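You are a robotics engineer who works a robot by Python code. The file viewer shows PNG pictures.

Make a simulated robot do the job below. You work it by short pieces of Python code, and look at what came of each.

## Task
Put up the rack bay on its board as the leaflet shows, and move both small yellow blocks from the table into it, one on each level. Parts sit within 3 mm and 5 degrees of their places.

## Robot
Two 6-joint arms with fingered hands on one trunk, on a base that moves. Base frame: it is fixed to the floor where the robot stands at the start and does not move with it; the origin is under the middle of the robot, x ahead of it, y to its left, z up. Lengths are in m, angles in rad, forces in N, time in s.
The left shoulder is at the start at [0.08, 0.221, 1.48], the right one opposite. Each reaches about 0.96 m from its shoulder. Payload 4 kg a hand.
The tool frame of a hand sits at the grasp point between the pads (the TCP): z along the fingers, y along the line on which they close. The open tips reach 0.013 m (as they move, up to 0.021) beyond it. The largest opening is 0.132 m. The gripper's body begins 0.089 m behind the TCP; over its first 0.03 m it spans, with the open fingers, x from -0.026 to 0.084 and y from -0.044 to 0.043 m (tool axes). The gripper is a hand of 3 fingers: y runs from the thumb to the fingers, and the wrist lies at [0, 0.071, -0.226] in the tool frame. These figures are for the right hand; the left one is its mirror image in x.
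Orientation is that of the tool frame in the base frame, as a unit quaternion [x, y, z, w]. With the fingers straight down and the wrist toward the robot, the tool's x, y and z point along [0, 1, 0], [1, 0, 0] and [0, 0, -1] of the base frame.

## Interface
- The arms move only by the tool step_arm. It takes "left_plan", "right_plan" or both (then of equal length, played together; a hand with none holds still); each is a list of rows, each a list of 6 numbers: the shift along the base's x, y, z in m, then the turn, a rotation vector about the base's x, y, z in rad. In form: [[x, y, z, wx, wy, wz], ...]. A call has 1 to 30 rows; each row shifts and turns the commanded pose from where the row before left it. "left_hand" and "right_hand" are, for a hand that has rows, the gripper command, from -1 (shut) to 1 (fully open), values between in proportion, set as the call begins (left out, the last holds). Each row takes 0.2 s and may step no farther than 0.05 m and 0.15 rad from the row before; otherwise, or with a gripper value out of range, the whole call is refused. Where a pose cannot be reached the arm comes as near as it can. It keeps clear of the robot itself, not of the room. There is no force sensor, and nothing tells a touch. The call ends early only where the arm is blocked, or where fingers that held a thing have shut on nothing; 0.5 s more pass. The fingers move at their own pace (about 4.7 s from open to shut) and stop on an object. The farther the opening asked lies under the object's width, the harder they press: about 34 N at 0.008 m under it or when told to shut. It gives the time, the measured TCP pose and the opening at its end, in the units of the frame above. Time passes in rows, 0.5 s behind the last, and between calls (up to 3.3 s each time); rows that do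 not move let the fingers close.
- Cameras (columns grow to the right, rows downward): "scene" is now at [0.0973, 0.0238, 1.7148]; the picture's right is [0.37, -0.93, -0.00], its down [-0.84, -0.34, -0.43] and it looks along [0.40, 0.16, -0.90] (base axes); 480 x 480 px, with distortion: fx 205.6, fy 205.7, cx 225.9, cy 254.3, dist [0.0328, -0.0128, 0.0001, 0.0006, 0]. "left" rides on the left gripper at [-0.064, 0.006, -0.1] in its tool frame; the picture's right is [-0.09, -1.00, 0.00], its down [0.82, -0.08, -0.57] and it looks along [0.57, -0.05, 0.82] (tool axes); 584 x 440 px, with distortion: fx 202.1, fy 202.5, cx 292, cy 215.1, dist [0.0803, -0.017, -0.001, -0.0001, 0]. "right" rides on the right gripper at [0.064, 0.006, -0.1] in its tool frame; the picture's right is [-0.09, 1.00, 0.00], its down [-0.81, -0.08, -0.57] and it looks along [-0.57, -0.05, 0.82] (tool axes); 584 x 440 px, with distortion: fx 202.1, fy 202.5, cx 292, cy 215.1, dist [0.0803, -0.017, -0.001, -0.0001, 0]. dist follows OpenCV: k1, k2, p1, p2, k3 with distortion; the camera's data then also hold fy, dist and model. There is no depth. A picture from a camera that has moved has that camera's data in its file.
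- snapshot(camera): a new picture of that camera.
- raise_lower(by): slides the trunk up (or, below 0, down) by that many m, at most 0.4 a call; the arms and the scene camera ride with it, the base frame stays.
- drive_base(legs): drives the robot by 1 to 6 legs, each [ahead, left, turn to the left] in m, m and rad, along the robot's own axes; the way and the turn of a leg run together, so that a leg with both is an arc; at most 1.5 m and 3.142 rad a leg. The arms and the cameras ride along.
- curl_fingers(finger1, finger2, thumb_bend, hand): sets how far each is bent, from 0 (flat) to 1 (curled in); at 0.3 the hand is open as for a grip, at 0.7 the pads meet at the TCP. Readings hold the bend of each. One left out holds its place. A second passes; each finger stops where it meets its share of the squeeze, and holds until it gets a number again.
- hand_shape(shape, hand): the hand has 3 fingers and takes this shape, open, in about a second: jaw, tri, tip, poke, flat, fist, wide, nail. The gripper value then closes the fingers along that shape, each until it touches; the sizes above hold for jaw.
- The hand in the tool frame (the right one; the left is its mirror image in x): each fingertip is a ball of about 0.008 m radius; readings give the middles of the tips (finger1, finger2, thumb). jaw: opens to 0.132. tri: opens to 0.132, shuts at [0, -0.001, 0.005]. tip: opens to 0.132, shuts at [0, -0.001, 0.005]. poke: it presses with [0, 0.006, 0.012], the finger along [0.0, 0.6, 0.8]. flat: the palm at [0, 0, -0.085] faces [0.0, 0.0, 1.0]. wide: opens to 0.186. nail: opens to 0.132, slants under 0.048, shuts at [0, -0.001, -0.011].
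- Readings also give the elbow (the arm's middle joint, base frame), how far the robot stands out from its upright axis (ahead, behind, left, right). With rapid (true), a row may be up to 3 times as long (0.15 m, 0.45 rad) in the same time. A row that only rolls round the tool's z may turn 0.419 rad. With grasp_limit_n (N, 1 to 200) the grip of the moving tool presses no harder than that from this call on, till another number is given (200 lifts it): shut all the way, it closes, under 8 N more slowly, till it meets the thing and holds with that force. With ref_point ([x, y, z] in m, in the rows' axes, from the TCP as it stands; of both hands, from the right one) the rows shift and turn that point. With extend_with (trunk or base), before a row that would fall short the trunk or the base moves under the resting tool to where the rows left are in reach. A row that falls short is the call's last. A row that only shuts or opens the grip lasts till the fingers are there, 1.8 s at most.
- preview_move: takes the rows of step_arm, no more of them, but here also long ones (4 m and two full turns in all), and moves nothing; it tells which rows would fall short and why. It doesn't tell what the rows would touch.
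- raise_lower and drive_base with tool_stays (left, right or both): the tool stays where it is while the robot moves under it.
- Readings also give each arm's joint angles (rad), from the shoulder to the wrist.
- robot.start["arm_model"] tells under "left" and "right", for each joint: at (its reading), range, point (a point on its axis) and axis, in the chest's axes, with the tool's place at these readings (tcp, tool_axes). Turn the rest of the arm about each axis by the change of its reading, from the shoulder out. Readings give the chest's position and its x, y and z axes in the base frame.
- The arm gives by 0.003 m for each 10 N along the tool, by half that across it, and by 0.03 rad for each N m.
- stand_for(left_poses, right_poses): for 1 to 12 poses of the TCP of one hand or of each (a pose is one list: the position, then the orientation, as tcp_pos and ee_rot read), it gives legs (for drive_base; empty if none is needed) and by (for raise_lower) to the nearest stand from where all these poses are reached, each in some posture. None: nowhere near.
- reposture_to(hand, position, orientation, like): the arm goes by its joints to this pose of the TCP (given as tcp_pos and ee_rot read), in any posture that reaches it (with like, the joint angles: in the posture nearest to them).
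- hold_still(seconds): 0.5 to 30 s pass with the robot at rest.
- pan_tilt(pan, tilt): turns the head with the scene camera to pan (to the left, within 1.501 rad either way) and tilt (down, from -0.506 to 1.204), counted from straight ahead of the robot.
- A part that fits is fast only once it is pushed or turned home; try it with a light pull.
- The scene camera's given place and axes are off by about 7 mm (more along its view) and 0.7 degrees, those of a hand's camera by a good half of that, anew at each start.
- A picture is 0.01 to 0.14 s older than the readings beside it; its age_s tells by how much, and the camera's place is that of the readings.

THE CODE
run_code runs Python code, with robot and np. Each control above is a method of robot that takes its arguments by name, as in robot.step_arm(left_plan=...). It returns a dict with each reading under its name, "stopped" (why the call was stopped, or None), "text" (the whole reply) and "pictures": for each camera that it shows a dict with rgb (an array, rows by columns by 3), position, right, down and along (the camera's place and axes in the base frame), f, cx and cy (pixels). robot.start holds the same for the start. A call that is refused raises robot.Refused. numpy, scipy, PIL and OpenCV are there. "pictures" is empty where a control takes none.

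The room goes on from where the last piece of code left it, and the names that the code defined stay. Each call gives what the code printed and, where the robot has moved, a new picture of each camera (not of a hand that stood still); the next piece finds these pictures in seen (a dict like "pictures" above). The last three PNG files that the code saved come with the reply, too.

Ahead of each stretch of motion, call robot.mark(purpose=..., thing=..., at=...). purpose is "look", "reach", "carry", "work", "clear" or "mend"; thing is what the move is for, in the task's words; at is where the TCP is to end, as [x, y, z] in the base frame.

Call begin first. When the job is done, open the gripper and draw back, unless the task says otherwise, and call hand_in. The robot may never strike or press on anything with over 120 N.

Request:
begin()

```text
The code runs in /workdir/runs/start0.
time_s: 0.0
left_tcp_pos: [0.7086, 0.0604, 0.955]
left_ee_rot: [0.684, 0.686, 0.126, 0.211]
left_gripper_width: 0.1321
left_shape: jaw
left_bend: [0.3, 0.3, 0.3]
left_fingertips: [[-0.0122, 0.0738, 0.0048], [0.0121, 0.0739, 0.005], [0.0003, -0.0752, 0.0034]]
left_joint angles: [-0.222, 0.632, 0.0, 1.018, 0.159, -1.831, 0.208]
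left_elbow: [0.3267, 0.1679, 1.2002]
right_tcp_pos: [0.6678, -0.2409, 0.9527]
right_ee_rot: [0.707, 0.707, -0.001, -0.001]
right_gripper_width: 0.1319
right_shape: jaw
right_bend: [0.3, 0.3, 0.3]
right_fingertips: [[0.0121, 0.0737, 0.005], [-0.0118, 0.0745, 0.0048], [0.0, -0.0752, 0.0037]]
right_joint angles: [0.03, 0.981, 0.0, 0.342, -0.021, -2.019, -0.031]
right_elbow: [0.4138, -0.2308, 1.3029]
trunk travel left (down, up): [-0.733, 0.107]
robot x, y, heading: [0.0001, -0.001, 0.0]
stands out: [0.795, 0.29, 0.306, 0.295]
chest position: [0.0064, -0.0015, 1.4804]
chest axes: [[1.0, 0.0, -0.0039], [0.0, 1.0, 0.0004], [0.0039, -0.0004, 1.0]]
head pan, tilt: [0.382, 1.117]
at 0 s; pictures: scene, right, left
```

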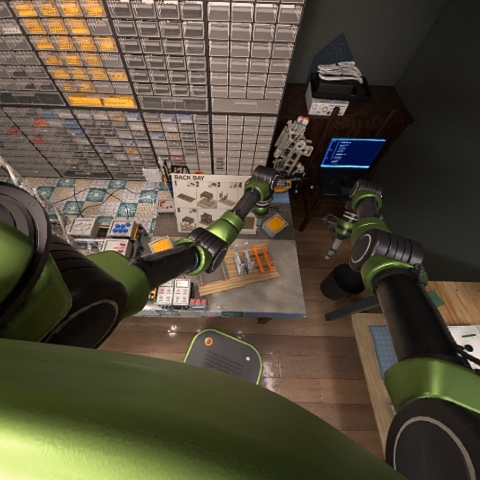

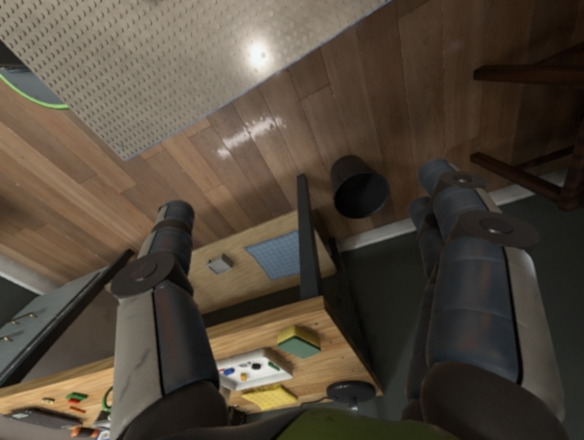

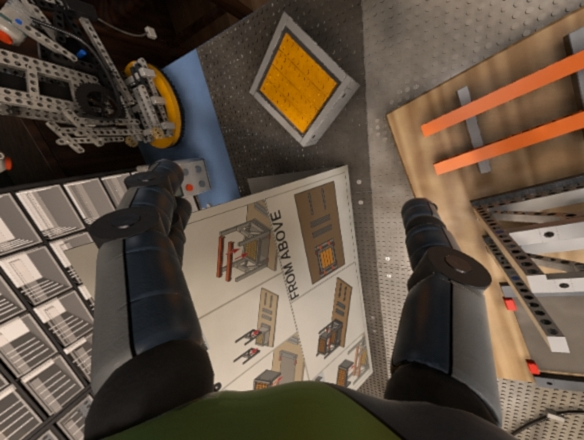

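```python
import numpy as np, cv2
from PIL import Image
S=robot.start
print(S.keys())
for k,v in S['pictures'].items():
    print(k,{a:(b if a!='rgb' else b.shape) for a,b in v.items()})
print(S['arm_model'])
def save(name,img,crop=None,s=1):
    if crop: img=img[crop[1]:crop[3],crop[0]:crop[2]]
    img=cv2.resize(img,None,fx=s,fy=s,interpolation=cv2.INTER_CUBIC)
    Image.fromarray(img).save(name)
save('a.png',S['pictures']['scene']['rgb'],(130,150,320,330),6)
save('b.png',S['pictures']['left']['rgb'],None,2.5)
```

```text
dict_keys(['stopped', 'text', 'time_s', 'left_tcp_pos', 'left_ee_rot', 'left_gripper_width', 'left_shape', 'left_bend', 'left_fingertips', 'left_joint angles', 'left_elbow', 'right_tcp_pos', 'right_ee_rot', 'right_gripper_width', 'right_shape', 'right_bend', 'right_fingertips', 'right_joint angles', 'right_elbow', 'trunk travel left (down, up)', 'robot x, y, heading', 'stands out', 'chest position', 'chest axes', 'head pan, tilt', 'pictures', 'arm_model'])
scene {'position': array([0.0973, 0.0238, 1.7148]), 'right': array([ 0.3738, -0.9275, -0.0018]), 'down': array([-0.8356, -0.3359, -0.4347]), 'along': array([ 0.4025,  0.164 , -0.9006]), 'f': 205.6, 'cx': 225.9, 'cy': 254.3, 'fy': 205.7, 'dist': array([ 0.0328, -0.0128,  0.0001,  0.0006,  0.    ]), 'model': 'radial', 'age_s': 0.033, 'rgb': (480, 480, 3)}
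right {'position': array([ 0.6729, -0.1766,  1.0544]), 'right': array([ 0.9958, -0.0913, -0.0015]), 'down': array([-0.0737, -0.8142,  0.5758]), 'along': array([-0.0538, -0.5733, -0.8175]), 'f': 202.1, 'cx': 292.0, 'cy': 215.1, 'fy': 202.5, 'dist': array([ 0.0803, -0.017 , -0.001 , -0.0001,  0.    ]), 'model': 'radial', 'age_s': 0.015, 'rgb': (440, 584, 3)}
left {'position': array([0.6648, 0.0099, 1.055 ]), 'right': array([-0.8848, -0.1221, -0.4496]), 'down': array([-0.3112,  0.873 ,  0.3754]), 'along': array([ 0.3468,  0.472 , -0.8105]), 'f': 202.1, 'cx': 292.0, 'cy': 215.1, 'fy': 202.5, 'dist': array([ 0.0803, -0.017 , -0.001 , -0.0001,  0.    ]), 'model': 'radial', 'age_s': 0.015, 'rgb': (440, 584, 3)}
{'left': {'at': [-0.22183, 0.63251, 0.0, 1.01665, 0.15917, -1.82998, 0.20787], 'range': [[-1.8675, 1.8675], [-1.15192, 2.16421], [0.0, 0.0], [0.03491, 2.56563], [-2.86234, 2.86234], [-2.00713, 2.00713], [-3.00197, 3.00197]], 'point': [[0.0739, 0.2215, 0.1039], [0.0743, 0.2214, 0.0003], [0.1395, 0.2068, -0.0901], [0.3215, 0.1658, -0.2787], [0.4309, 0.1411, -0.3075], [0.657, 0.0901, -0.2884], [0.6426, 0.0824, -0.3565]], 'axis': [[-0.0039, 0.0004, 1.0], [-0.2201, -0.9755, -0.0004], [0.0, 0.0, 0.0], [-0.2201, -0.9755, -0.0004], [-0.9722, 0.2194, -0.0822], [-0.23, -0.9603, 0.1576], [0.2063, 0.1101, 0.9723]], 'slides': [False, False, False, False, False, False, False], 'tcp': [0.7009, 0.0613, -0.5189], 'tool_axes': [[0.0288, 0.9925, -0.1185], [0.8818, 0.0306, 0.4706], [0.4707, -0.1181, -0.8744]]}, 'right': {'at': [0.03002, 0.98018, 0.0, 0.34296, -0.02129, -2.01882, -0.03229], 'range': [[-1.8675, 1.8675], [-1.15192, 2.16421], [0.0, 0.0], [0.03491, 2.56563], [-2.86234, 2.86234], [-2.00713, 2.00713], [-3.00197, 3.00197]], 'point': [[0.0739, -0.2202, 0.1041], [0.0743, -0.2202, 0.0005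], [0.1679, -0.2231, -0.0618], [0.4074, -0.2303, -0.1755], [0.5044, -0.2332, -0.2388], [0.73, -0.24, -0.2949], [0.6853, -0.24, -0.3488]], 'axis': [[0.0039, -0.0004, -1.0], [-0.03, -0.9995, 0.0003], [0.0, 0.0, 0.0], [-0.03, -0.9995, 0.0003], [0.97, -0.0292, -0.2415], [-0.0249, -0.9995, 0.021], [-0.6382, -0.0002, -0.7699]], 'slides': [False, False, False, False, False, False, False], 'tcp': [0.6606, -0.2401, -0.521], 'tool_axes': [[0.0001, 1.0, -0.0004], [1.0, -0.0001, 0.006], [0.006, -0.0004, -1.0]]}}
at 0 s; pictures: a.png, b.png
```

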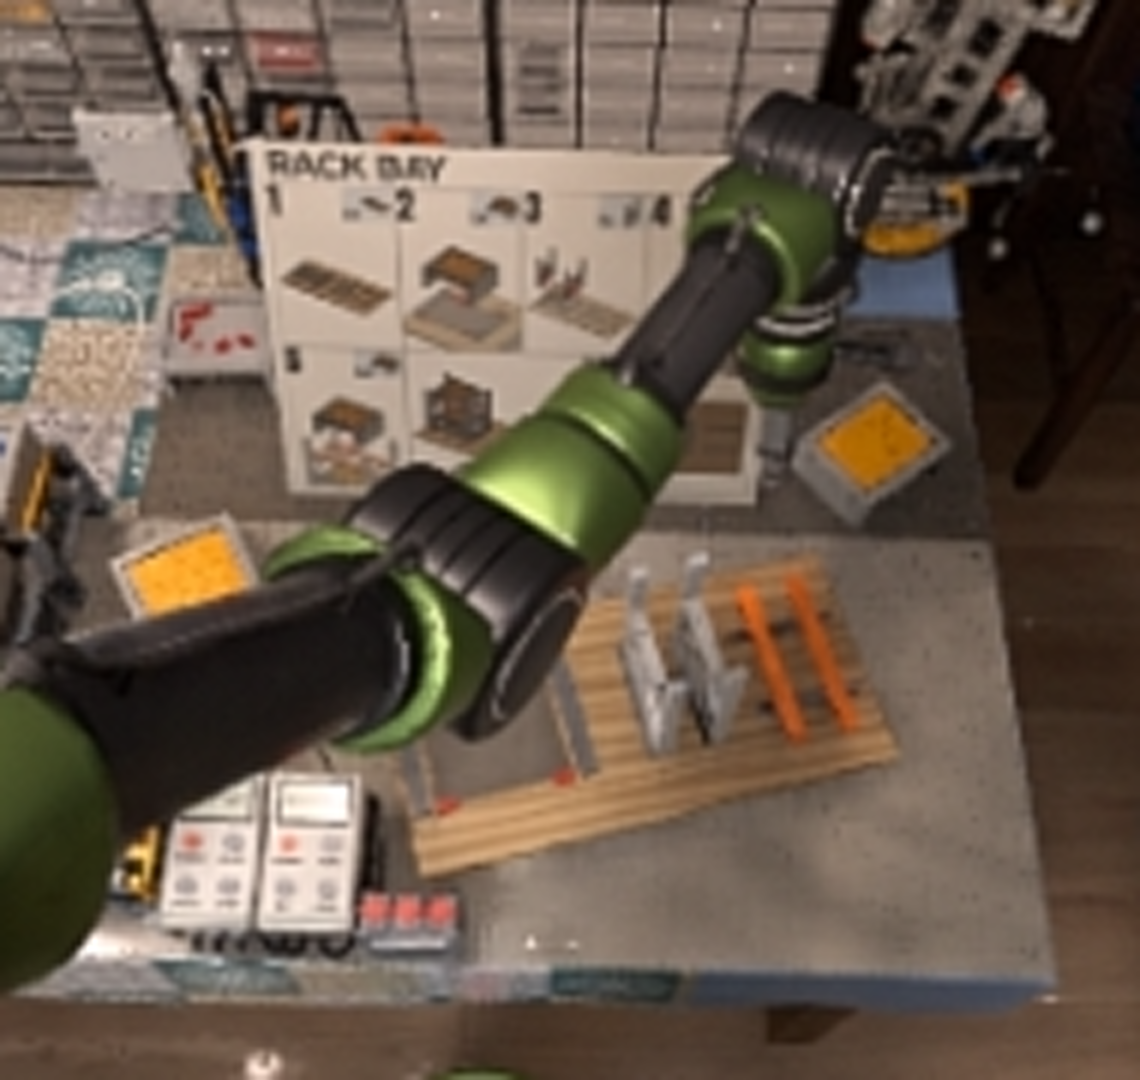

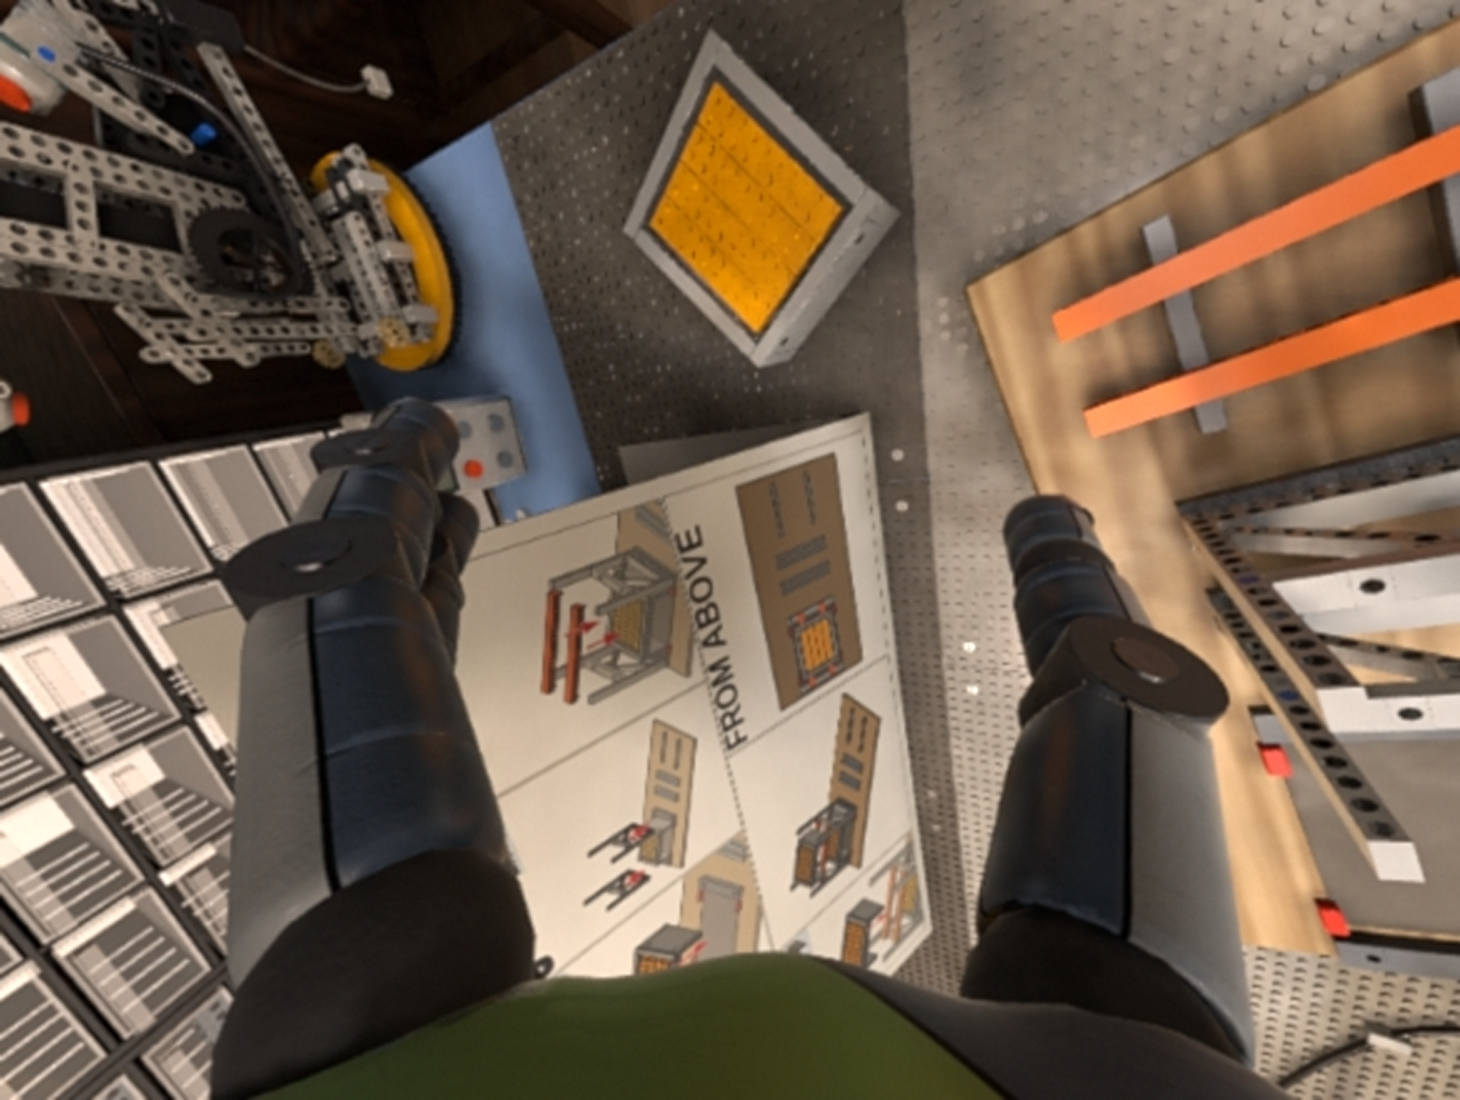

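```python
from scipy.spatial.transform import Rotation as R
from scipy.optimize import least_squares
def K(c): return np.array([[c['f'],0,c['cx']],[0,c.get('fy',c['f']),c['cy']],[0,0,1.]])
def Rc(c):
    M=np.array([c['right'],c['down'],c['along']]).T
    u,s,vt=np.linalg.svd(M); return u@vt
def ray(c,uv):
    p=cv2.undistortPointsIter(np.array([[uv]],float),K(c),np.array(c['dist'],float),None,None,(3,100,1e-9))[0,0]
    d=Rc(c)@np.array([p[0],p[1],1]); return d/np.linalg.norm(d)
def proj(c,P):
    P=np.atleast_2d(np.array(P,float)); Q=(P-c['position'])@Rc(c)
    x=Q[:,0]/Q[:,2]; y=Q[:,1]/Q[:,2]; k1,k2,p1,p2,k3=c['dist']; r2=x*x+y*y
    f=1+k1*r2+k2*r2*r2
    xd=x*f+2*p1*x*y+p2*(r2+2*x*x); yd=y*f+p1*(r2+2*y*y)+2*p2*x*y
    uv=np.stack([c['f']*xd+c['cx'],c['fy']*yd+c['cy']],1)
    uv[(Q[:,2]<=0.005)|(r2>4.5)]=np.nan
    return uv
def onz(c,uv,z):
    d=ray(c,uv); return c['position']+d*(z-c['position'][2])/d[2]
def tri(obs):
    A=np.zeros((3,3));b=np.zeros(3)
    for c,uv in obs:
        d=ray(c,uv);M=np.eye(3)-np.outer(d,d);A+=M;b+=M@c['position']
    P=np.linalg.solve(A,b)
    return P,[np.round(proj(c,P)[0]-uv,1) for c,uv in obs]
def plane_view(c,O,U,V,w,h,res):
    us=np.arange(0,w,res);vs=np.arange(0,h,res)
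    uu,vv=np.meshgrid(us,vs)
    P=np.array(O)+uu[...,None]*np.array(U)+vv[...,None]*np.array(V)
    uv=proj(c,P.reshape(-1,3)).reshape(len(vs),len(us),2).astype(np.float32)
    uv=np.nan_to_num(uv,nan=-10)
    return cv2.remap(c['rgb'],uv[...,0],uv[...,1],cv2.INTER_CUBIC)
np.set_printoptions(precision=4,suppress=True,linewidth=150)
sc0=S['pictures']['scene'];l0=S['pictures']['left'];r0=S['pictures']['right']
A=lambda u,v:np.array([(u+.5)/6-.5+130,(v+.5)/6-.5+150]); B=lambda u,v:np.array([(u+.5)/2.5-.5,(v+.5)/2.5-.5])
for n,a,b in [('blk1',(948,443),(712,32)),('blk2',(884,385),(627,229)),('blk3',(803,443),(753,357)),('blk4',(866,502),(868,187)),('board',(818,555),(967,286)),('leaf',(755,503),(868,412)),('beam',(793,575),(1057,327)),('beam2',(746,590),(1088,423))]:
    print(n,*tri([(sc0,A(*a)),(l0,B(*b))]))
```

```text
blk1 [ 0.7824 -0.0488  0.8346] [array([ 1.8, -1.5]), array([ 9.9, 12.3])]
blk2 [0.9101 0.0135 0.7183] [array([ 2.2, -0.4]), array([3.4, 8.4])]
blk3 [0.8274 0.075  0.6865] [array([0.6, 0.6]), array([-1.6,  2.5])]
blk4 [ 0.7395 -0.0104  0.7661] [array([2.9, 0. ]), array([ 0.3, 15.8])]
board [0.6913 0.0183 0.7244] [array([1.7, 0.5]), array([-2.6,  8.2])]
leaf [0.7306 0.0934 0.7062] [array([1. , 0.9]), array([-2.6,  4. ])]
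beam [0.6461 0.0317 0.7528] [array([1.9, 0.7]), array([-4.4,  9.8])]
beam2 [0.6177 0.0684 0.7481] [array([1.3, 0.8]), array([-4.1,  6.2])]
at 0 s; pictures: none, as the robot has not moved
```

```python
def topview(c,z,x0,x1,y0,y1,res,grid=0.05):
    im=plane_view(c,[x1,y1,z],[0,-1,0],[-1,0,0],y1-y0,x1-x0,res).copy()
    if grid:
        for x in np.arange(np.ceil(x0/grid)*grid,x1,grid):
            v=int(round((x1-x)/res)); cv2.putText(im,'%.2f'%x,(2,v),0,0.4,(0,255,255),1)
            for y in np.arange(np.ceil(y0/grid)*grid,y1,grid):
                u=int(round((y1-y)/res)); cv2.drawMarker(im,(u,v),(0,255,255),0,5,1)
        for y in np.arange(np.ceil(y0/grid)*grid,y1,grid):
            u=int(round((y1-y)/res)); cv2.putText(im,'%.2f'%y,(u-12,12),0,0.4,(0,255,255),1)
    return im
save('a.png',topview(sc0,0.72,0.2,1.0,-0.3,0.8,0.001,0.1))
save('b.png',topview(l0,0.72,0.3,0.9,-0.2,0.6,0.0007,0.1))
```

```text
at 0 s; pictures: a.png, b.png
```

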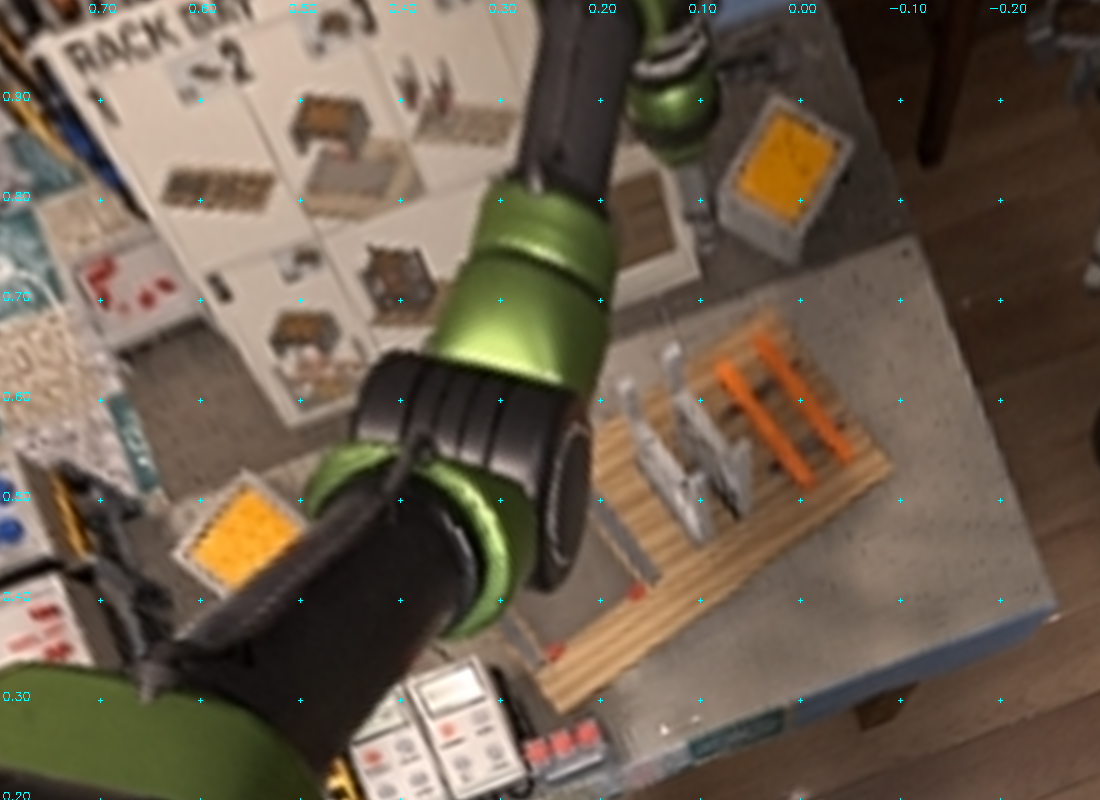

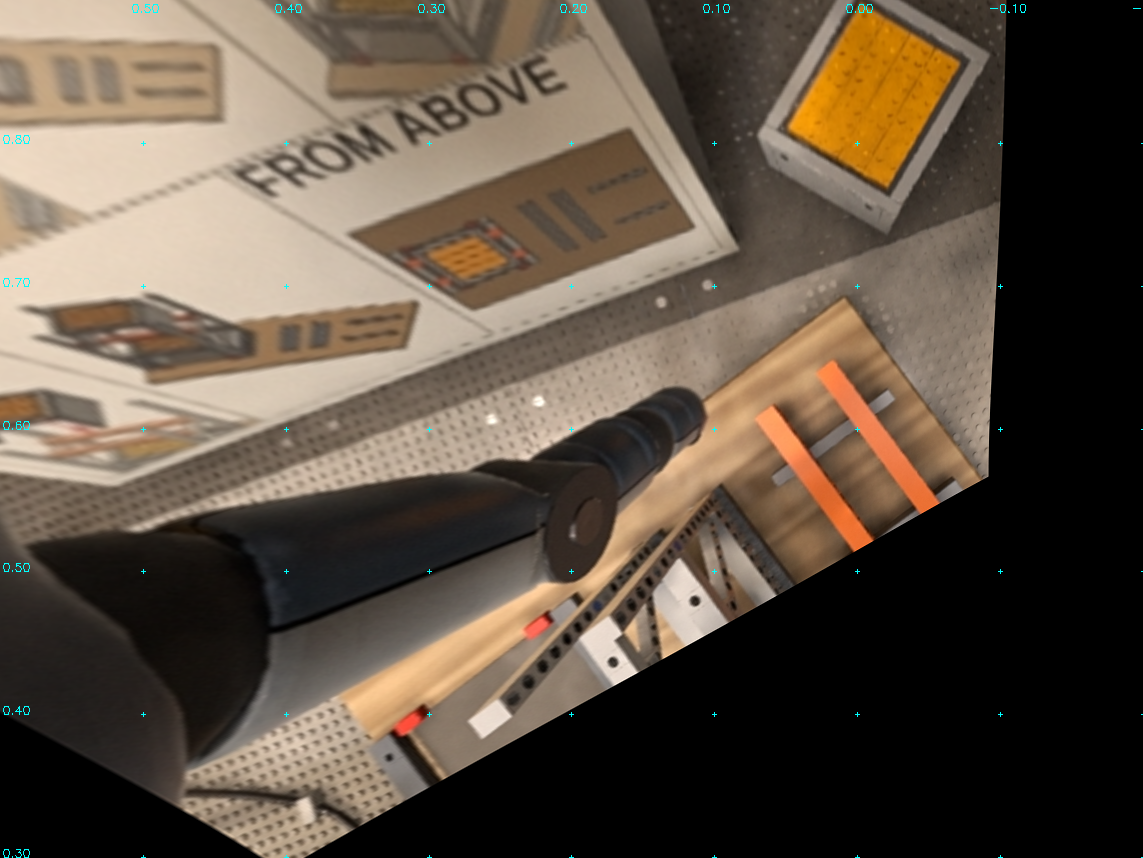

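```python
AM=S['arm_model']
def fk_chest(hand,q,full=False):
    m=AM[hand];Rm=np.eye(3);t=np.zeros(3);pts=[]
    for i in range(7):
        p=np.array(m['point'][i]);pts.append(Rm@p+t)
        a=np.array(m['axis'][i])
        if np.linalg.norm(a)<.5: continue
        Ri=R.from_rotvec(a/np.linalg.norm(a)*(q[i]-m['at'][i])).as_matrix()
        t=t+Rm@(p-Ri@p);Rm=Rm@Ri
    T=np.array(m['tool_axes']).T
    if full: return Rm@np.array(m['tcp'])+t,Rm@T,np.array(pts)
    return Rm@np.array(m['tcp'])+t,Rm@T
st=dict(S)
def chest(s=None):
    s=s or st; return np.array(s['chest position']),np.array(s['chest axes']).T
for h in('left','right'):
    cp,cR=chest();p,Rm=fk_chest(h,S[h+'_joint angles'])
    print(cp+cR@p,S[h+'_tcp_pos']);print(cR@Rm);print(R.from_quat(S[h+'_ee_rot']).as_matrix())
idx=[0,1,3,4,5,6]
def ik(hand,P,Rm,q0=None,cp=None,cR=None):
    if cp is None: cp,_=chest()
    if cR is None: _,cR=chest()
    q0=np.array(st[hand+'_joint angles'] if q0 is None else q0,float)
    rg=np.array(AM[hand]['range'])[idx]
    def f(x):
        q=np.zeros(7);q[idx]=x;p,M=fk_chest(hand,q)
        return np.r_[cp+cR@p-P,0.3*R.from_matrix(cR@M@Rm.T).as_rotvec()]
    r=least_squares(f,np.clip(q0[idx],rg[:,0]+1e-4,rg[:,1]-1e-4),bounds=(rg[:,0],rg[:,1]),max_nfev=60)
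    q=np.zeros(7);q[idx]=r.x
    return q,np.linalg.norm(r.fun)
def down(yaw):
    # tool y along heading yaw (deg), z down
    a=np.radians(yaw);y=np.array([np.cos(a),np.sin(a),0]);z=np.array([0,0,-1.]);return np.array([np.cross(y,z),y,z]).T
for h,P,yaws in [('left',[.53,.53,.75],[-130,-40,50,140]),('left',[.41,.25,.76],[-144,-54,36,126]),('left',[.41,.25,.95],[-144,-54,36,126]),('right',[.8,0,.75],[-120,-30,60,150]),('right',[.41,.25,.87],[-144,-54,36,126]),('right',[.56,0.02,.76],[-144,-54,36,126])]:
    for y in yaws:
        q0=np.array(S[h+'_joint angles']);
        q,e=ik(h,np.array(P),down(y),q0);print(h,P,y,q.round(2),round(e,4))
```

```text
[0.7051 0.06   0.9589] [0.7086, 0.0604, 0.955]
[[ 0.0285  0.8837  0.4671]
 [ 0.9926  0.0301 -0.1176]
 [-0.118   0.4671 -0.8764]]
[[ 0.0259  0.8863  0.4624]
 [ 0.9928  0.0314 -0.1159]
 [-0.1173  0.4621 -0.8791]]
[ 0.665  -0.2414  0.957 ] [0.6678, -0.2409, 0.9527]
[[ 0.0011  1.      0.0018]
 [ 1.     -0.0011 -0.0005]
 [-0.0005  0.0018 -1.    ]]
[[ 0.      1.     -0.0028]
 [ 1.      0.      0.    ]
 [ 0.     -0.0028 -1.    ]]
left [0.53, 0.53, 0.75] -130 [ 0.56  0.4   0.    0.75 -0.41 -0.51 -2.54] 0.0
left [0.53, 0.53, 0.75] -40 [ 0.49  0.73  0.    0.21 -0.67 -1.26 -0.87] 0.0333
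left [0.53, 0.53, 0.75] 50 [ 0.63  0.77  0.    0.21  0.15 -1.55  0.19] 0.0606
left [0.53, 0.53, 0.75] 140 [ 0.73  0.71  0.    0.21  0.86 -0.99  1.19] 0.0105
left [0.41, 0.25, 0.76] -144 [-0.04 -0.23  0.    1.55 -0.57 -0.83 -2.18] 0.0
left [0.41, 0.25, 0.76] -54 [-0.07  0.03  0.    1.29 -0.53 -1.78 -0.86] 0.0
left [0.41, 0.25, 0.76] 36 [ 0.18  0.09  0.    1.22  0.3  -1.94  0.46] 0.0
left [0.41, 0.25, 0.76] 126 [ 0.29 -0.16  0.    1.49  0.72 -1.17  1.67] 0.0
left [0.41, 0.25, 0.95] -144 [-0.04 -0.28  0.    2.15 -0.43 -1.32 -2.48] 0.0
left [0.41, 0.25, 0.95] -54 [-0.   -0.11  0.    1.92 -0.62 -2.01 -1.2 ] 0.0605
left [0.41, 0.25, 0.95] 36 [ 0.1  -0.16  0.    1.88  0.38 -2.01  0.71] 0.1139
left [0.41, 0.25, 0.95] 126 [ 0.29 -0.2   0.    2.08  0.65 -1.61  2.02] 0.0
right [0.8, 0, 0.75] -120 [-0.25  0.81  0.    0.21  0.95 -0.53  1.61] 0.1299
right [0.8, 0, 0.75] -30 [-0.25  0.87  0.    0.21  0.46 -1.3   0.58] 0.1877
right [0.8, 0, 0.75] 60 [-0.35  0.87  0.    0.21 -0.43 -1.32 -0.53] 0.1898
right [0.8, 0, 0.75] 150 [-0.36  0.81  0.    0.21 -0.95 -0.58 -1.55] 0.1322
right [0.41, 0.25, 0.87] -144 [-0.82  0.34  0.    1.14  0.23 -0.76  3.  ] 0.1043
right [0.41, 0.25, 0.87] -54 [-0.84  0.53  0.    0.92  0.7  -1.34  1.65] 0.0
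right [0.41, 0.25, 0.87] 36 [-0.93  0.93  0.    0.21  0.19 -1.77  0.27] 0.0223
right [0.41, 0.25, 0.87] 126 [-1.07  0.77  0.    0.48 -0.62 -1.59 -1.03] 0.0
right [0.56, 0.02, 0.76] -144 [-0.44  0.33  0.    0.89  0.23 -0.54  2.8 ] 0.0
right [0.56, 0.02, 0.76] -54 [-0.34  0.73  0.    0.21  0.71 -1.24  0.94] 0.0175
right [0.56, 0.02, 0.76] 36 [-0.49  0.77  0.    0.21 -0.09 -1.58 -0.12] 0.0504
right [0.56, 0.02, 0.76] 126 [-0.6   0.72  0.    0.21 -0.82 -1.07 -1.14] 0.0036
at 0 s; pictures: none, as the robot has not moved
```

```python
BR=onz(l0,B(868,412),0.72);BL=onz(l0,B(932,935),0.72);print(BR,BL,np.linalg.norm(BR-BL))
U=(BR-BL)/np.linalg.norm(BR-BL);N=np.array([-U[1],U[0],0]);print(U,N)
# lean from the right edge
d=ray(l0,B(470,535));t=((BR-l0['position'])@U)/(d@U);Pp=l0['position']+t*d;V=(Pp-BR)/np.linalg.norm(Pp-BR);print(Pp,V)
save('a.png',plane_view(l0,BL+V*0.33-U*0.01,U,-V,0.48,0.34,0.00033))
BR2=onz(sc0,A(755,503),0.72);BL2=onz(sc0,A(290,490),0.72)
save('b.png',plane_view(sc0,BL2+V*0.33-U*0.01,U,-V,0.48,0.34,0.0004))
```

```text
[0.7256 0.083  0.72  ] [0.5581 0.5261 0.72  ] 0.4737152334125879
[ 0.3536 -0.9354  0.    ] [0.9354 0.3536 0.    ]
[0.8408 0.1266 0.9257] [0.4804 0.1816 0.858 ]
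at 0 s; pictures: a.png, b.png
```

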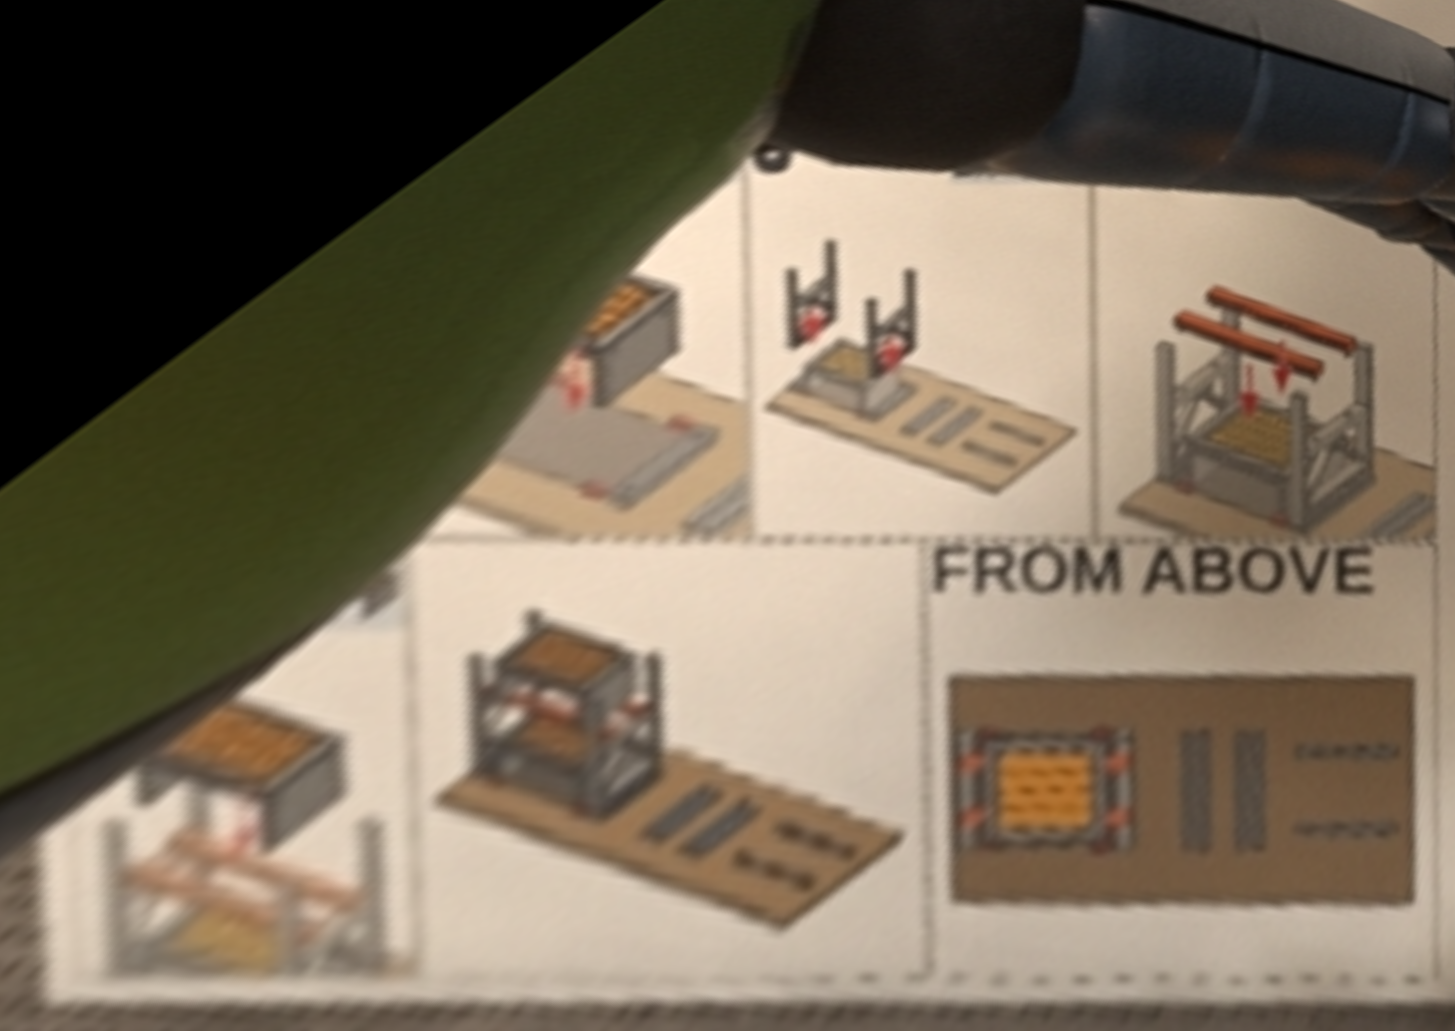

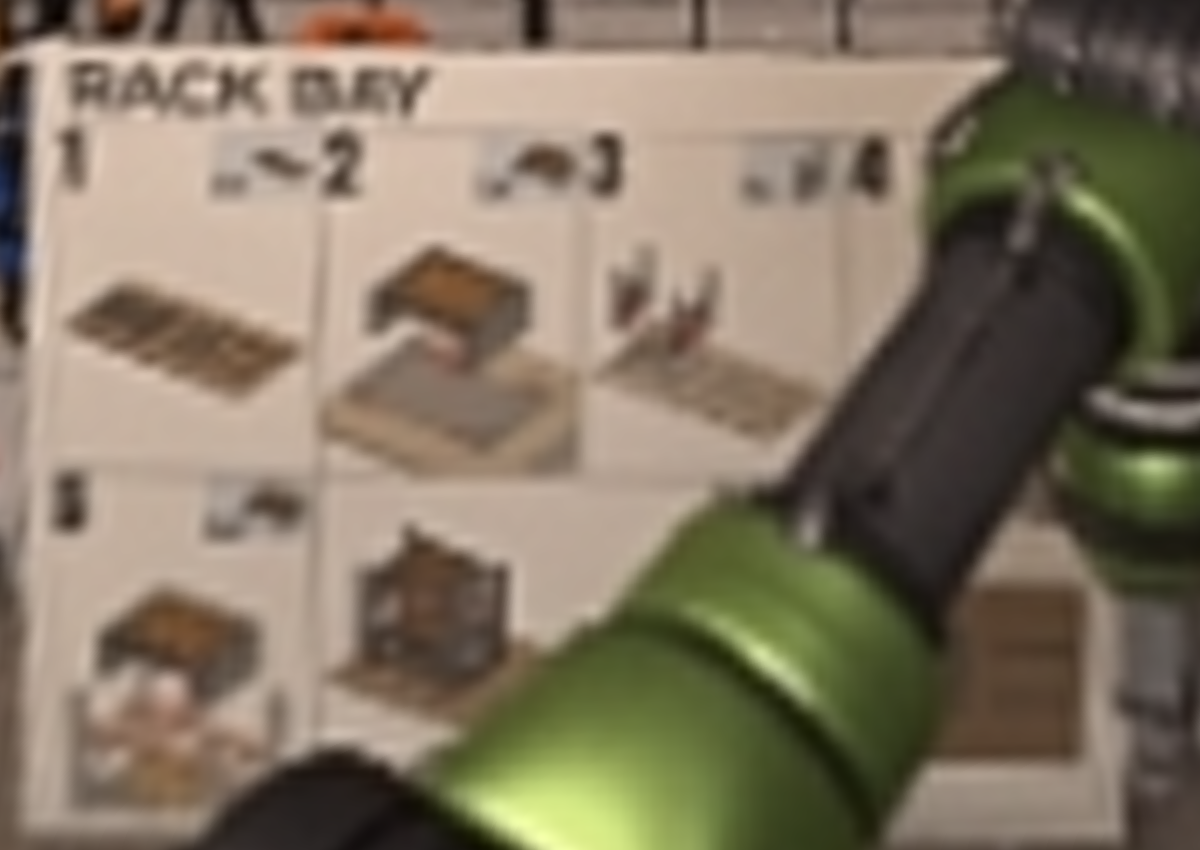

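```python
print(tri([(sc0,A(697,560)),(l0,B(1397,860))]))
cp0=np.array(S['chest position'])
def ikbest(h,P,Rm,dz=0):
    best=None
    for j7 in(-2,0,2):
        q0=np.array([0,.3,0,1.,0,-1.3,j7]);q,e=ik(h,np.array(P),Rm,q0,cp0+[0,0,dz])
        if best is None or e<best[1]-1e-5:best=(q,e)
    return best
items=[('blkL',[.53,.53,.75],[-40,140]),('site',[.41,.25,.76],[-54,126]),('fr1',[.50,.13,.82],[-54,126]),('fr1up',[.50,.13,.9],[-54,126]),('slotLup',[.37,.31,.9],[-54,126]),('slotL',[.37,.31,.82],[-54,126]),('beam',[.57,.0,.75],[-54,126]),('beamup',[.41,.25,.9],[36,-144]),('beampl',[.41,.25,.83],[36,-144]),('blkR',[.81,0,.75],[-31,149]),('topup',[.41,.25,.93],[-54,126]),('top',[.41,.25,.87],[-54,126])]
dzs=[.1,0,-.05,-.1,-.2,-.3,-.4]
print(dzs)
for h in('left','right'):
  for n,P,ys in items:
    for y in ys:
        out=[]
        for dz in dzs:
            q,e=ikbest(h,P,down(y),dz);out.append('ok(%.1f,%.2f)'%(q[3],q[5]) if e<1e-3 else '  x %.3f    '%e)
        print(h,'%8s'%n,'%5d'%y,*out)
```

```text
(array([0.5463, 0.1135, 0.9075]), [array([-0.6, -0.8]), array([ 7.6, -4.3])])
[0.1, 0, -0.05, -0.1, -0.2, -0.3, -0.4]
left     blkL   -40   x 0.095       x 0.033       x 0.006     ok(0.7,-1.62) ok(1.1,-1.90)   x 0.028       x 0.078    
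left     blkL   140   x 0.076       x 0.011     ok(0.7,-1.22) ok(1.0,-1.38) ok(1.3,1.61) ok(1.5,-1.82) ok(1.7,-1.99)
left     site   -54 ok(0.7,-1.43) ok(1.3,-1.78) ok(1.5,-1.92)   x 0.009       x 0.066       x 0.119       x 0.170    
left     site   126 ok(1.0,0.93) ok(1.5,-1.17) ok(1.7,-1.29) ok(1.8,-1.40) ok(2.1,-1.63) ok(2.3,-1.88)   x 0.032    
left      fr1   -54 ok(0.2,-1.45) ok(1.1,-1.98)   x 0.030       x 0.066       x 0.130       x 0.186       x 0.237    
left      fr1   126 ok(1.1,0.82) ok(1.5,-1.08) ok(1.7,-1.21) ok(1.8,-1.33) ok(2.0,-1.58) ok(2.2,-1.84)   x 0.021    
left    fr1up   -54 ok(1.0,-1.91)   x 0.052       x 0.086       x 0.118       x 0.175       x 0.227       x 0.256    
left    fr1up   126 ok(1.4,-1.03) ok(1.7,-1.28) ok(1.9,-1.41) ok(2.0,-1.53) ok(2.1,-1.79)   x 0.009       x 0.067    
left  slotLup   -54 ok(1.6,-1.80)   x 0.008       x 0.034       x 0.059       x 0.110       x 0.162       x 0.161    
left  slotLup   126 ok(1.7,-1.41) ok(2.0,-1.64) ok(2.1,-1.75) ok(2.2,-1.87)   x 0.024       x 0.081       x 0.132    
left    slotL   -54 ok(1.2,-1.60) ok(1.6,-1.85) ok(1.8,-1.97)   x 0.018       x 0.070       x 0.121       x 0.172    
left    slotL   126 ok(1.3,1.23) ok(1.7,-1.46) ok(1.9,-1.57) ok(2.0,-1.68) ok(2.3,-1.92)   x 0.035       x 0.092    
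left     beam   -54   x 0.110       x 0.051       x 0.025       x 0.002       x 0.036       x 0.067       x 0.110    
left     beam   126   x 0.047     ok(0.8,-0.65) ok(1.0,-0.82) ok(1.3,-0.97) ok(1.6,-1.23) ok(1.7,-1.49) ok(1.9,-1.72)
left   beamup    36   x 0.015       x 0.084       x 0.114       x 0.143       x 0.197       x 0.250       x 0.306    
left   beamup  -144 ok(1.7,-0.93) ok(2.0,-1.18) ok(2.1,-1.32) ok(2.3,-1.46) ok(2.5,-1.78)   x 0.025       x 0.094    
left   beampl    36 ok(1.1,-1.84)   x 0.037       x 0.071       x 0.102       x 0.159       x 0.213       x 0.266    
left   beampl  -144 ok(1.4,-0.75) ok(1.8,-1.00) ok(2.0,-1.13) ok(2.1,-1.26) ok(2.3,-1.55) ok(2.5,-1.88)   x 0.046    
left     blkR   -31   x 0.256       x 0.205       x 0.183       x 0.163       x 0.130       x 0.106       x 0.092    
left     blkR   149   x 0.188       x 0.126       x 0.099       x 0.073       x 0.032       x 0.002     ok(0.7,-1.10)
left    topup   -54 ok(1.6,-1.97)   x 0.049       x 0.077       x 0.103       x 0.155       x 0.205       x 0.169    
left    topup   126 ok(1.7,-1.33) ok(2.0,-1.56) ok(2.2,-1.68) ok(2.3,-1.81)   x 0.014       x 0.074       x 0.124    
left      top   -54 ok(1.3,-1.81)   x 0.015       x 0.044       x 0.071       x 0.124       x 0.175       x 0.198    
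left      top   126 ok(1.5,-1.20) ok(1.9,-1.42) ok(2.0,-1.54) ok(2.1,-1.66) ok(2.3,-1.91)   x 0.038       x 0.097    
right     blkL   -40   x 0.298       x 0.245       x 0.221       x 0.200       x 0.164       x 0.138       x 0.122    
right     blkL   140   x 0.309       x 0.257       x 0.234       x 0.213       x 0.179       x 0.154       x 0.138    
right     site   -54   x 0.084       x 0.020     ok(0.5,-1.13) ok(0.9,-1.31) ok(1.2,-1.56) ok(1.4,-1.76) ok(1.6,-1.93)
right     site   126   x 0.108       x 0.049       x 0.023     ok(0.3,-1.51) ok(1.0,-1.89)   x 0.027       x 0.078    
right      fr1   -54   x 0.038     ok(0.7,-1.38) ok(1.0,-1.53) ok(1.2,-1.65) ok(1.4,-1.86)   x 0.010       x 0.055    
right      fr1   126   x 0.044     ok(0.6,-1.43) ok(0.9,-1.60) ok(1.1,-1.73) ok(1.4,-1.94)   x 0.032       x 0.076    
right    fr1up   -54 ok(0.5,-1.30) ok(1.1,-1.61) ok(1.2,-1.72) ok(1.4,-1.83) ok(1.5,-2.01)   x 0.047       x 0.085    
right    fr1up   126 ok(0.4,-1.32) ok(1.0,-1.68) ok(1.2,-1.80) ok(1.3,-1.90)   x 0.022       x 0.068       x 0.104    
right  slotLup   -54   x 0.013     ok(0.9,-1.30) ok(1.1,-1.42) ok(1.2,-1.53) ok(1.4,-1.73) ok(1.5,-1.90)   x 0.007    
right  slotLup   126   x 0.052       x 0.008     ok(0.6,-1.80) ok(0.8,-1.95)   x 0.040       x 0.061       x 0.068    
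right    slotL   -54   x 0.059       x 0.002     ok(0.8,-1.21) ok(1.0,-1.35) ok(1.3,-1.58) ok(1.4,-1.77) ok(1.5,-1.93)
right    slotL   126   x 0.094       x 0.042       x 0.020     ok(0.2,1.60) ok(0.9,-2.00)   x 0.048       x 0.062    
right     beam   -54   x 0.088       x 0.025     ok(0.4,-1.40) ok(0.8,-1.62) ok(1.2,-1.88)   x 0.021       x 0.072    
right     beam   126   x 0.073       x 0.008     ok(0.7,-1.28) ok(1.0,-1.43) ok(1.3,-1.66) ok(1.5,-1.86)   x 0.009    
right   beamup    36   x 0.054       x 0.010       x 0.006       x 0.021       x 0.057       x 0.110       x 0.157    
right   beamup  -144 ok(0.9,-0.67) ok(1.3,-0.99) ok(1.4,-1.13) ok(1.5,-1.26) ok(1.7,-1.51) ok(1.8,-1.73) ok(1.8,-1.93)
right   beampl    36   x 0.089       x 0.040       x 0.018     ok(0.3,-1.94)   x 0.029       x 0.073       x 0.125    
right   beampl  -144   x 0.009     ok(1.0,-0.78) ok(1.2,-0.93) ok(1.4,-1.08) ok(1.6,-1.34) ok(1.7,-1.58) ok(1.8,-1.80)
right     blkR   -31   x 0.247       x 0.194       x 0.171       x 0.150       x 0.116       x 0.091       x 0.076    
right     blkR   149   x 0.200       x 0.140       x 0.113       x 0.089       x 0.049       x 0.020       x 0.003    
right    topup   -54 ok(0.7,-1.22) ok(1.1,-1.49) ok(1.3,-1.60) ok(1.4,-1.70) ok(1.5,-1.89)   x 0.010       x 0.047    
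right    topup   126   x 0.013     ok(0.9,-1.81) ok(1.0,-1.94)   x 0.010       x 0.064       x 0.108       x 0.096    
right      top   -54   x 0.015     ok(0.9,-1.34) ok(1.1,-1.47) ok(1.3,-1.58) ok(1.5,-1.78) ok(1.6,-1.95)   x 0.026    
right      top   126   x 0.043     ok(0.5,-1.59) ok(0.8,-1.78) ok(1.0,-1.91)   x 0.033       x 0.083       x 0.123
at 0 s; pictures: none, as the robot has not moved
```

```python
from scipy.spatial.transform import Slerp
from scipy.interpolate import PchipInterpolator
LOG=[]
def pose(h,s=None):
    s=s or st; return np.array(s[h+'_tcp_pos'],float),R.from_quat(s[h+'_ee_rot']).as_matrix()
def upd(r):
    for k,v in r.items():
        if k!='pictures': st[k]=v
    return r
def path(P0,R0,wps,v=0.04,w=0.13,ease=True):
    Ps=[np.array(P0,float)]+[np.array(p,float) for p,_ in wps];Rs=[R0]
    for _,m in wps: Rs.append(Rs[-1] if m is None else m)
    cost=[max(np.linalg.norm(Ps[i+1]-Ps[i])/v,R.from_matrix(Rs[i+1]@Rs[i].T).magnitude()/w,1e-3) for i in range(len(wps))]
    T=np.r_[0,np.cumsum(cost)];fp=PchipInterpolator(T,np.array(Ps));fr=Slerp(T,R.from_matrix(Rs))
    n=max(1,int(np.ceil(T[-1])))+(1 if ease and T[-1]>1.5 else 0)
    while True:
        wt=np.ones(n)
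        if ease and n>=3: wt[0]=wt[-1]=0.5
        ts=np.clip(np.r_[0,np.cumsum(wt)]/wt.sum()*T[-1],0,T[-1])
        pp=fp(ts);rr=fr(ts)
        rows=np.array([np.r_[pp[i+1]-pp[i],(rr[i+1]*rr[i].inv()).as_rotvec()] for i in range(n)])
        if np.linalg.norm(rows[:,:3],axis=1).max()<0.0495 and np.linalg.norm(rows[:,3:],axis=1).max()<0.149: break
        n+=1
    return rows,pp,rr.as_matrix()
def check(h,wps,**k):
    rows,pp,rr=path(*pose(h),wps,**k);q=None
    for p,m in zip(pp,rr):
        q,e=ik(h,p,m,q);print(p.round(3),q.round(2),round(e,3))
    return rows
def tilt(M,axis,deg):
    a=np.zeros(3);a['xyz'.index(axis)]=np.radians(deg);return M@R.from_rotvec(a).as_matrix()
def go(h,wps,grip=None,pad=0,limit=None,start=None,**k):
    rows,pp,rr=path(*(start or pose(h)),wps,**k)
    rows=rows.tolist()+[[0]*6]*pad
    for i in range(0,len(rows),30):
        a={h+'_plan':rows[i:i+30]}
        if grip is not None and i==0:a[h+'_hand']=grip
        if limit is not None:a['grasp_limit_n']=limit
        r=upd(robot.step_arm(**a))
        if r['stopped']: print('STOPPED',r['stopped']);break
    p,m=pose(h);print(h,'at',p,'err mm',((p-pp[-1])*1000).round(1),'rot deg',np.degrees(R.from_matrix(m@rr[-1].T).as_rotvec()).round(2),'w',st[h+'_gripper_width'],'t',st['time_s'])
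    return r
PIC={}
def snap(cam,name):
    r=upd(robot.snapshot(camera=cam));c=dict(r['pictures'][cam]);c['st']=dict(st);c['cam']=cam;PIC[name]=c;return c
for n,c,cam in(('l0',l0,'left'),('r0',r0,'right'),('s0',sc0,'scene')):
    PIC[n]=dict(c,st={k:v for k,v in S.items() if k!='pictures'},cam=cam)
lean=lambda M,d:R.from_rotvec([0,-np.radians(d),0]).as_matrix()@M
wps=[([.62,.10,.975],lean(down(65),20)),([.51,.15,.97],down(126))]
rows=check('left',wps)
print(robot.preview_move(left_plan=rows.tolist())['text'])
```

```text
[0.709 0.06  0.955] [-0.22  0.65  0.    0.98  0.16 -1.81  0.21] 0.0
[0.704 0.062 0.957] [-0.21  0.63  0.    1.01  0.19 -1.83  0.26] 0.0
[0.695 0.066 0.96 ] [-0.2   0.6   0.    1.08  0.26 -1.85  0.38] 0.0
[0.686 0.07  0.963] [-0.19  0.56  0.    1.14  0.32 -1.86  0.51] 0.0
[0.677 0.075 0.966] [-0.18  0.53  0.    1.21  0.38 -1.86  0.63] 0.0
[0.667 0.079 0.969] [-0.17  0.49  0.    1.27  0.44 -1.85  0.75] 0.0
[0.657 0.083 0.971] [-0.16  0.46  0.    1.33  0.49 -1.84  0.87] 0.0
[0.647 0.088 0.973] [-0.15  0.42  0.    1.39  0.54 -1.82  0.99] 0.0
[0.636 0.093 0.974] [-0.13  0.38  0.    1.45  0.58 -1.79  1.11] 0.0
[0.626 0.097 0.975] [-0.12  0.34  0.    1.51  0.61 -1.75  1.22] 0.0
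[0.615 0.102 0.975] [-0.11  0.31  0.    1.56  0.63 -1.72  1.34] 0.0
[0.604 0.107 0.975] [-0.11  0.28  0.    1.6   0.64 -1.69  1.46] 0.0
[0.592 0.113 0.975] [-0.1   0.25  0.    1.64  0.64 -1.66  1.57] 0.0
[0.58  0.118 0.975] [-0.09  0.22  0.    1.68  0.63 -1.63  1.69] 0.0
[0.568 0.123 0.974] [-0.08  0.19  0.    1.72  0.62 -1.6   1.81] 0.0
[0.556 0.129 0.974] [-0.07  0.16  0.    1.76  0.61 -1.57  1.92] 0.0
[0.543 0.135 0.973] [-0.06  0.13  0.    1.8   0.59 -1.54  2.03] 0.0
[0.53  0.141 0.972] [-0.05  0.1   0.    1.84  0.57 -1.51  2.15] 0.0
[0.517 0.147 0.971] [-0.04  0.06  0.    1.88  0.55 -1.49  2.26] 0.0
[0.51 0.15 0.97] [-0.03  0.05  0.    1.89  0.53 -1.48  2.31] 0.0
every row is in reach
left fingertips at the last pose, as now bent (base frame): [[0.474, 0.218, 0.967], [0.455, 0.204, 0.967], [0.552, 0.09, 0.968]]
at 0 s; pictures: scene
```

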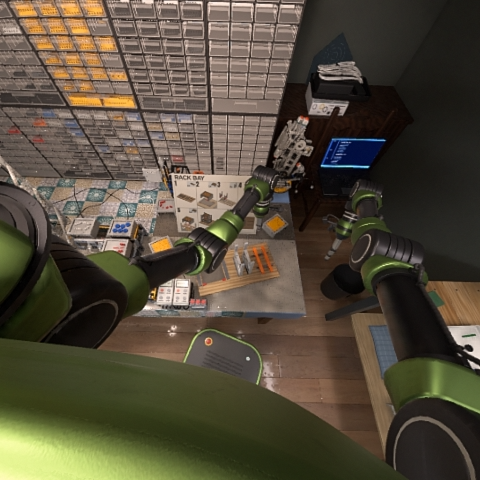

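```python
robot.mark(purpose='reach',thing='small yellow block (lower level)',at=[0.53,0.53,0.75])
go('left',wps[:1]);c=snap('left','l1');save('a.png',c['rgb'],None,2.5)
go('left',wps[1:]);c=snap('left','l2');save('b.png',c['rgb'],None,2.5)
c=snap('scene','s1');save('c.png',c['rgb'],(130,150,320,330),6)
```

```text
left at [0.6187 0.1    0.9758] err mm [-1.3  0.   0.8] rot deg [ 0.23 -0.12  0.16] w 0.1321 t 3.3
left at [0.5102 0.1505 0.9705] err mm [0.2 0.5 0.5] rot deg [-0.04 -0.25 -0.25] w 0.1321 t 5.8
at 6 s; pictures: scene, left, a.png, b.png, c.png
```

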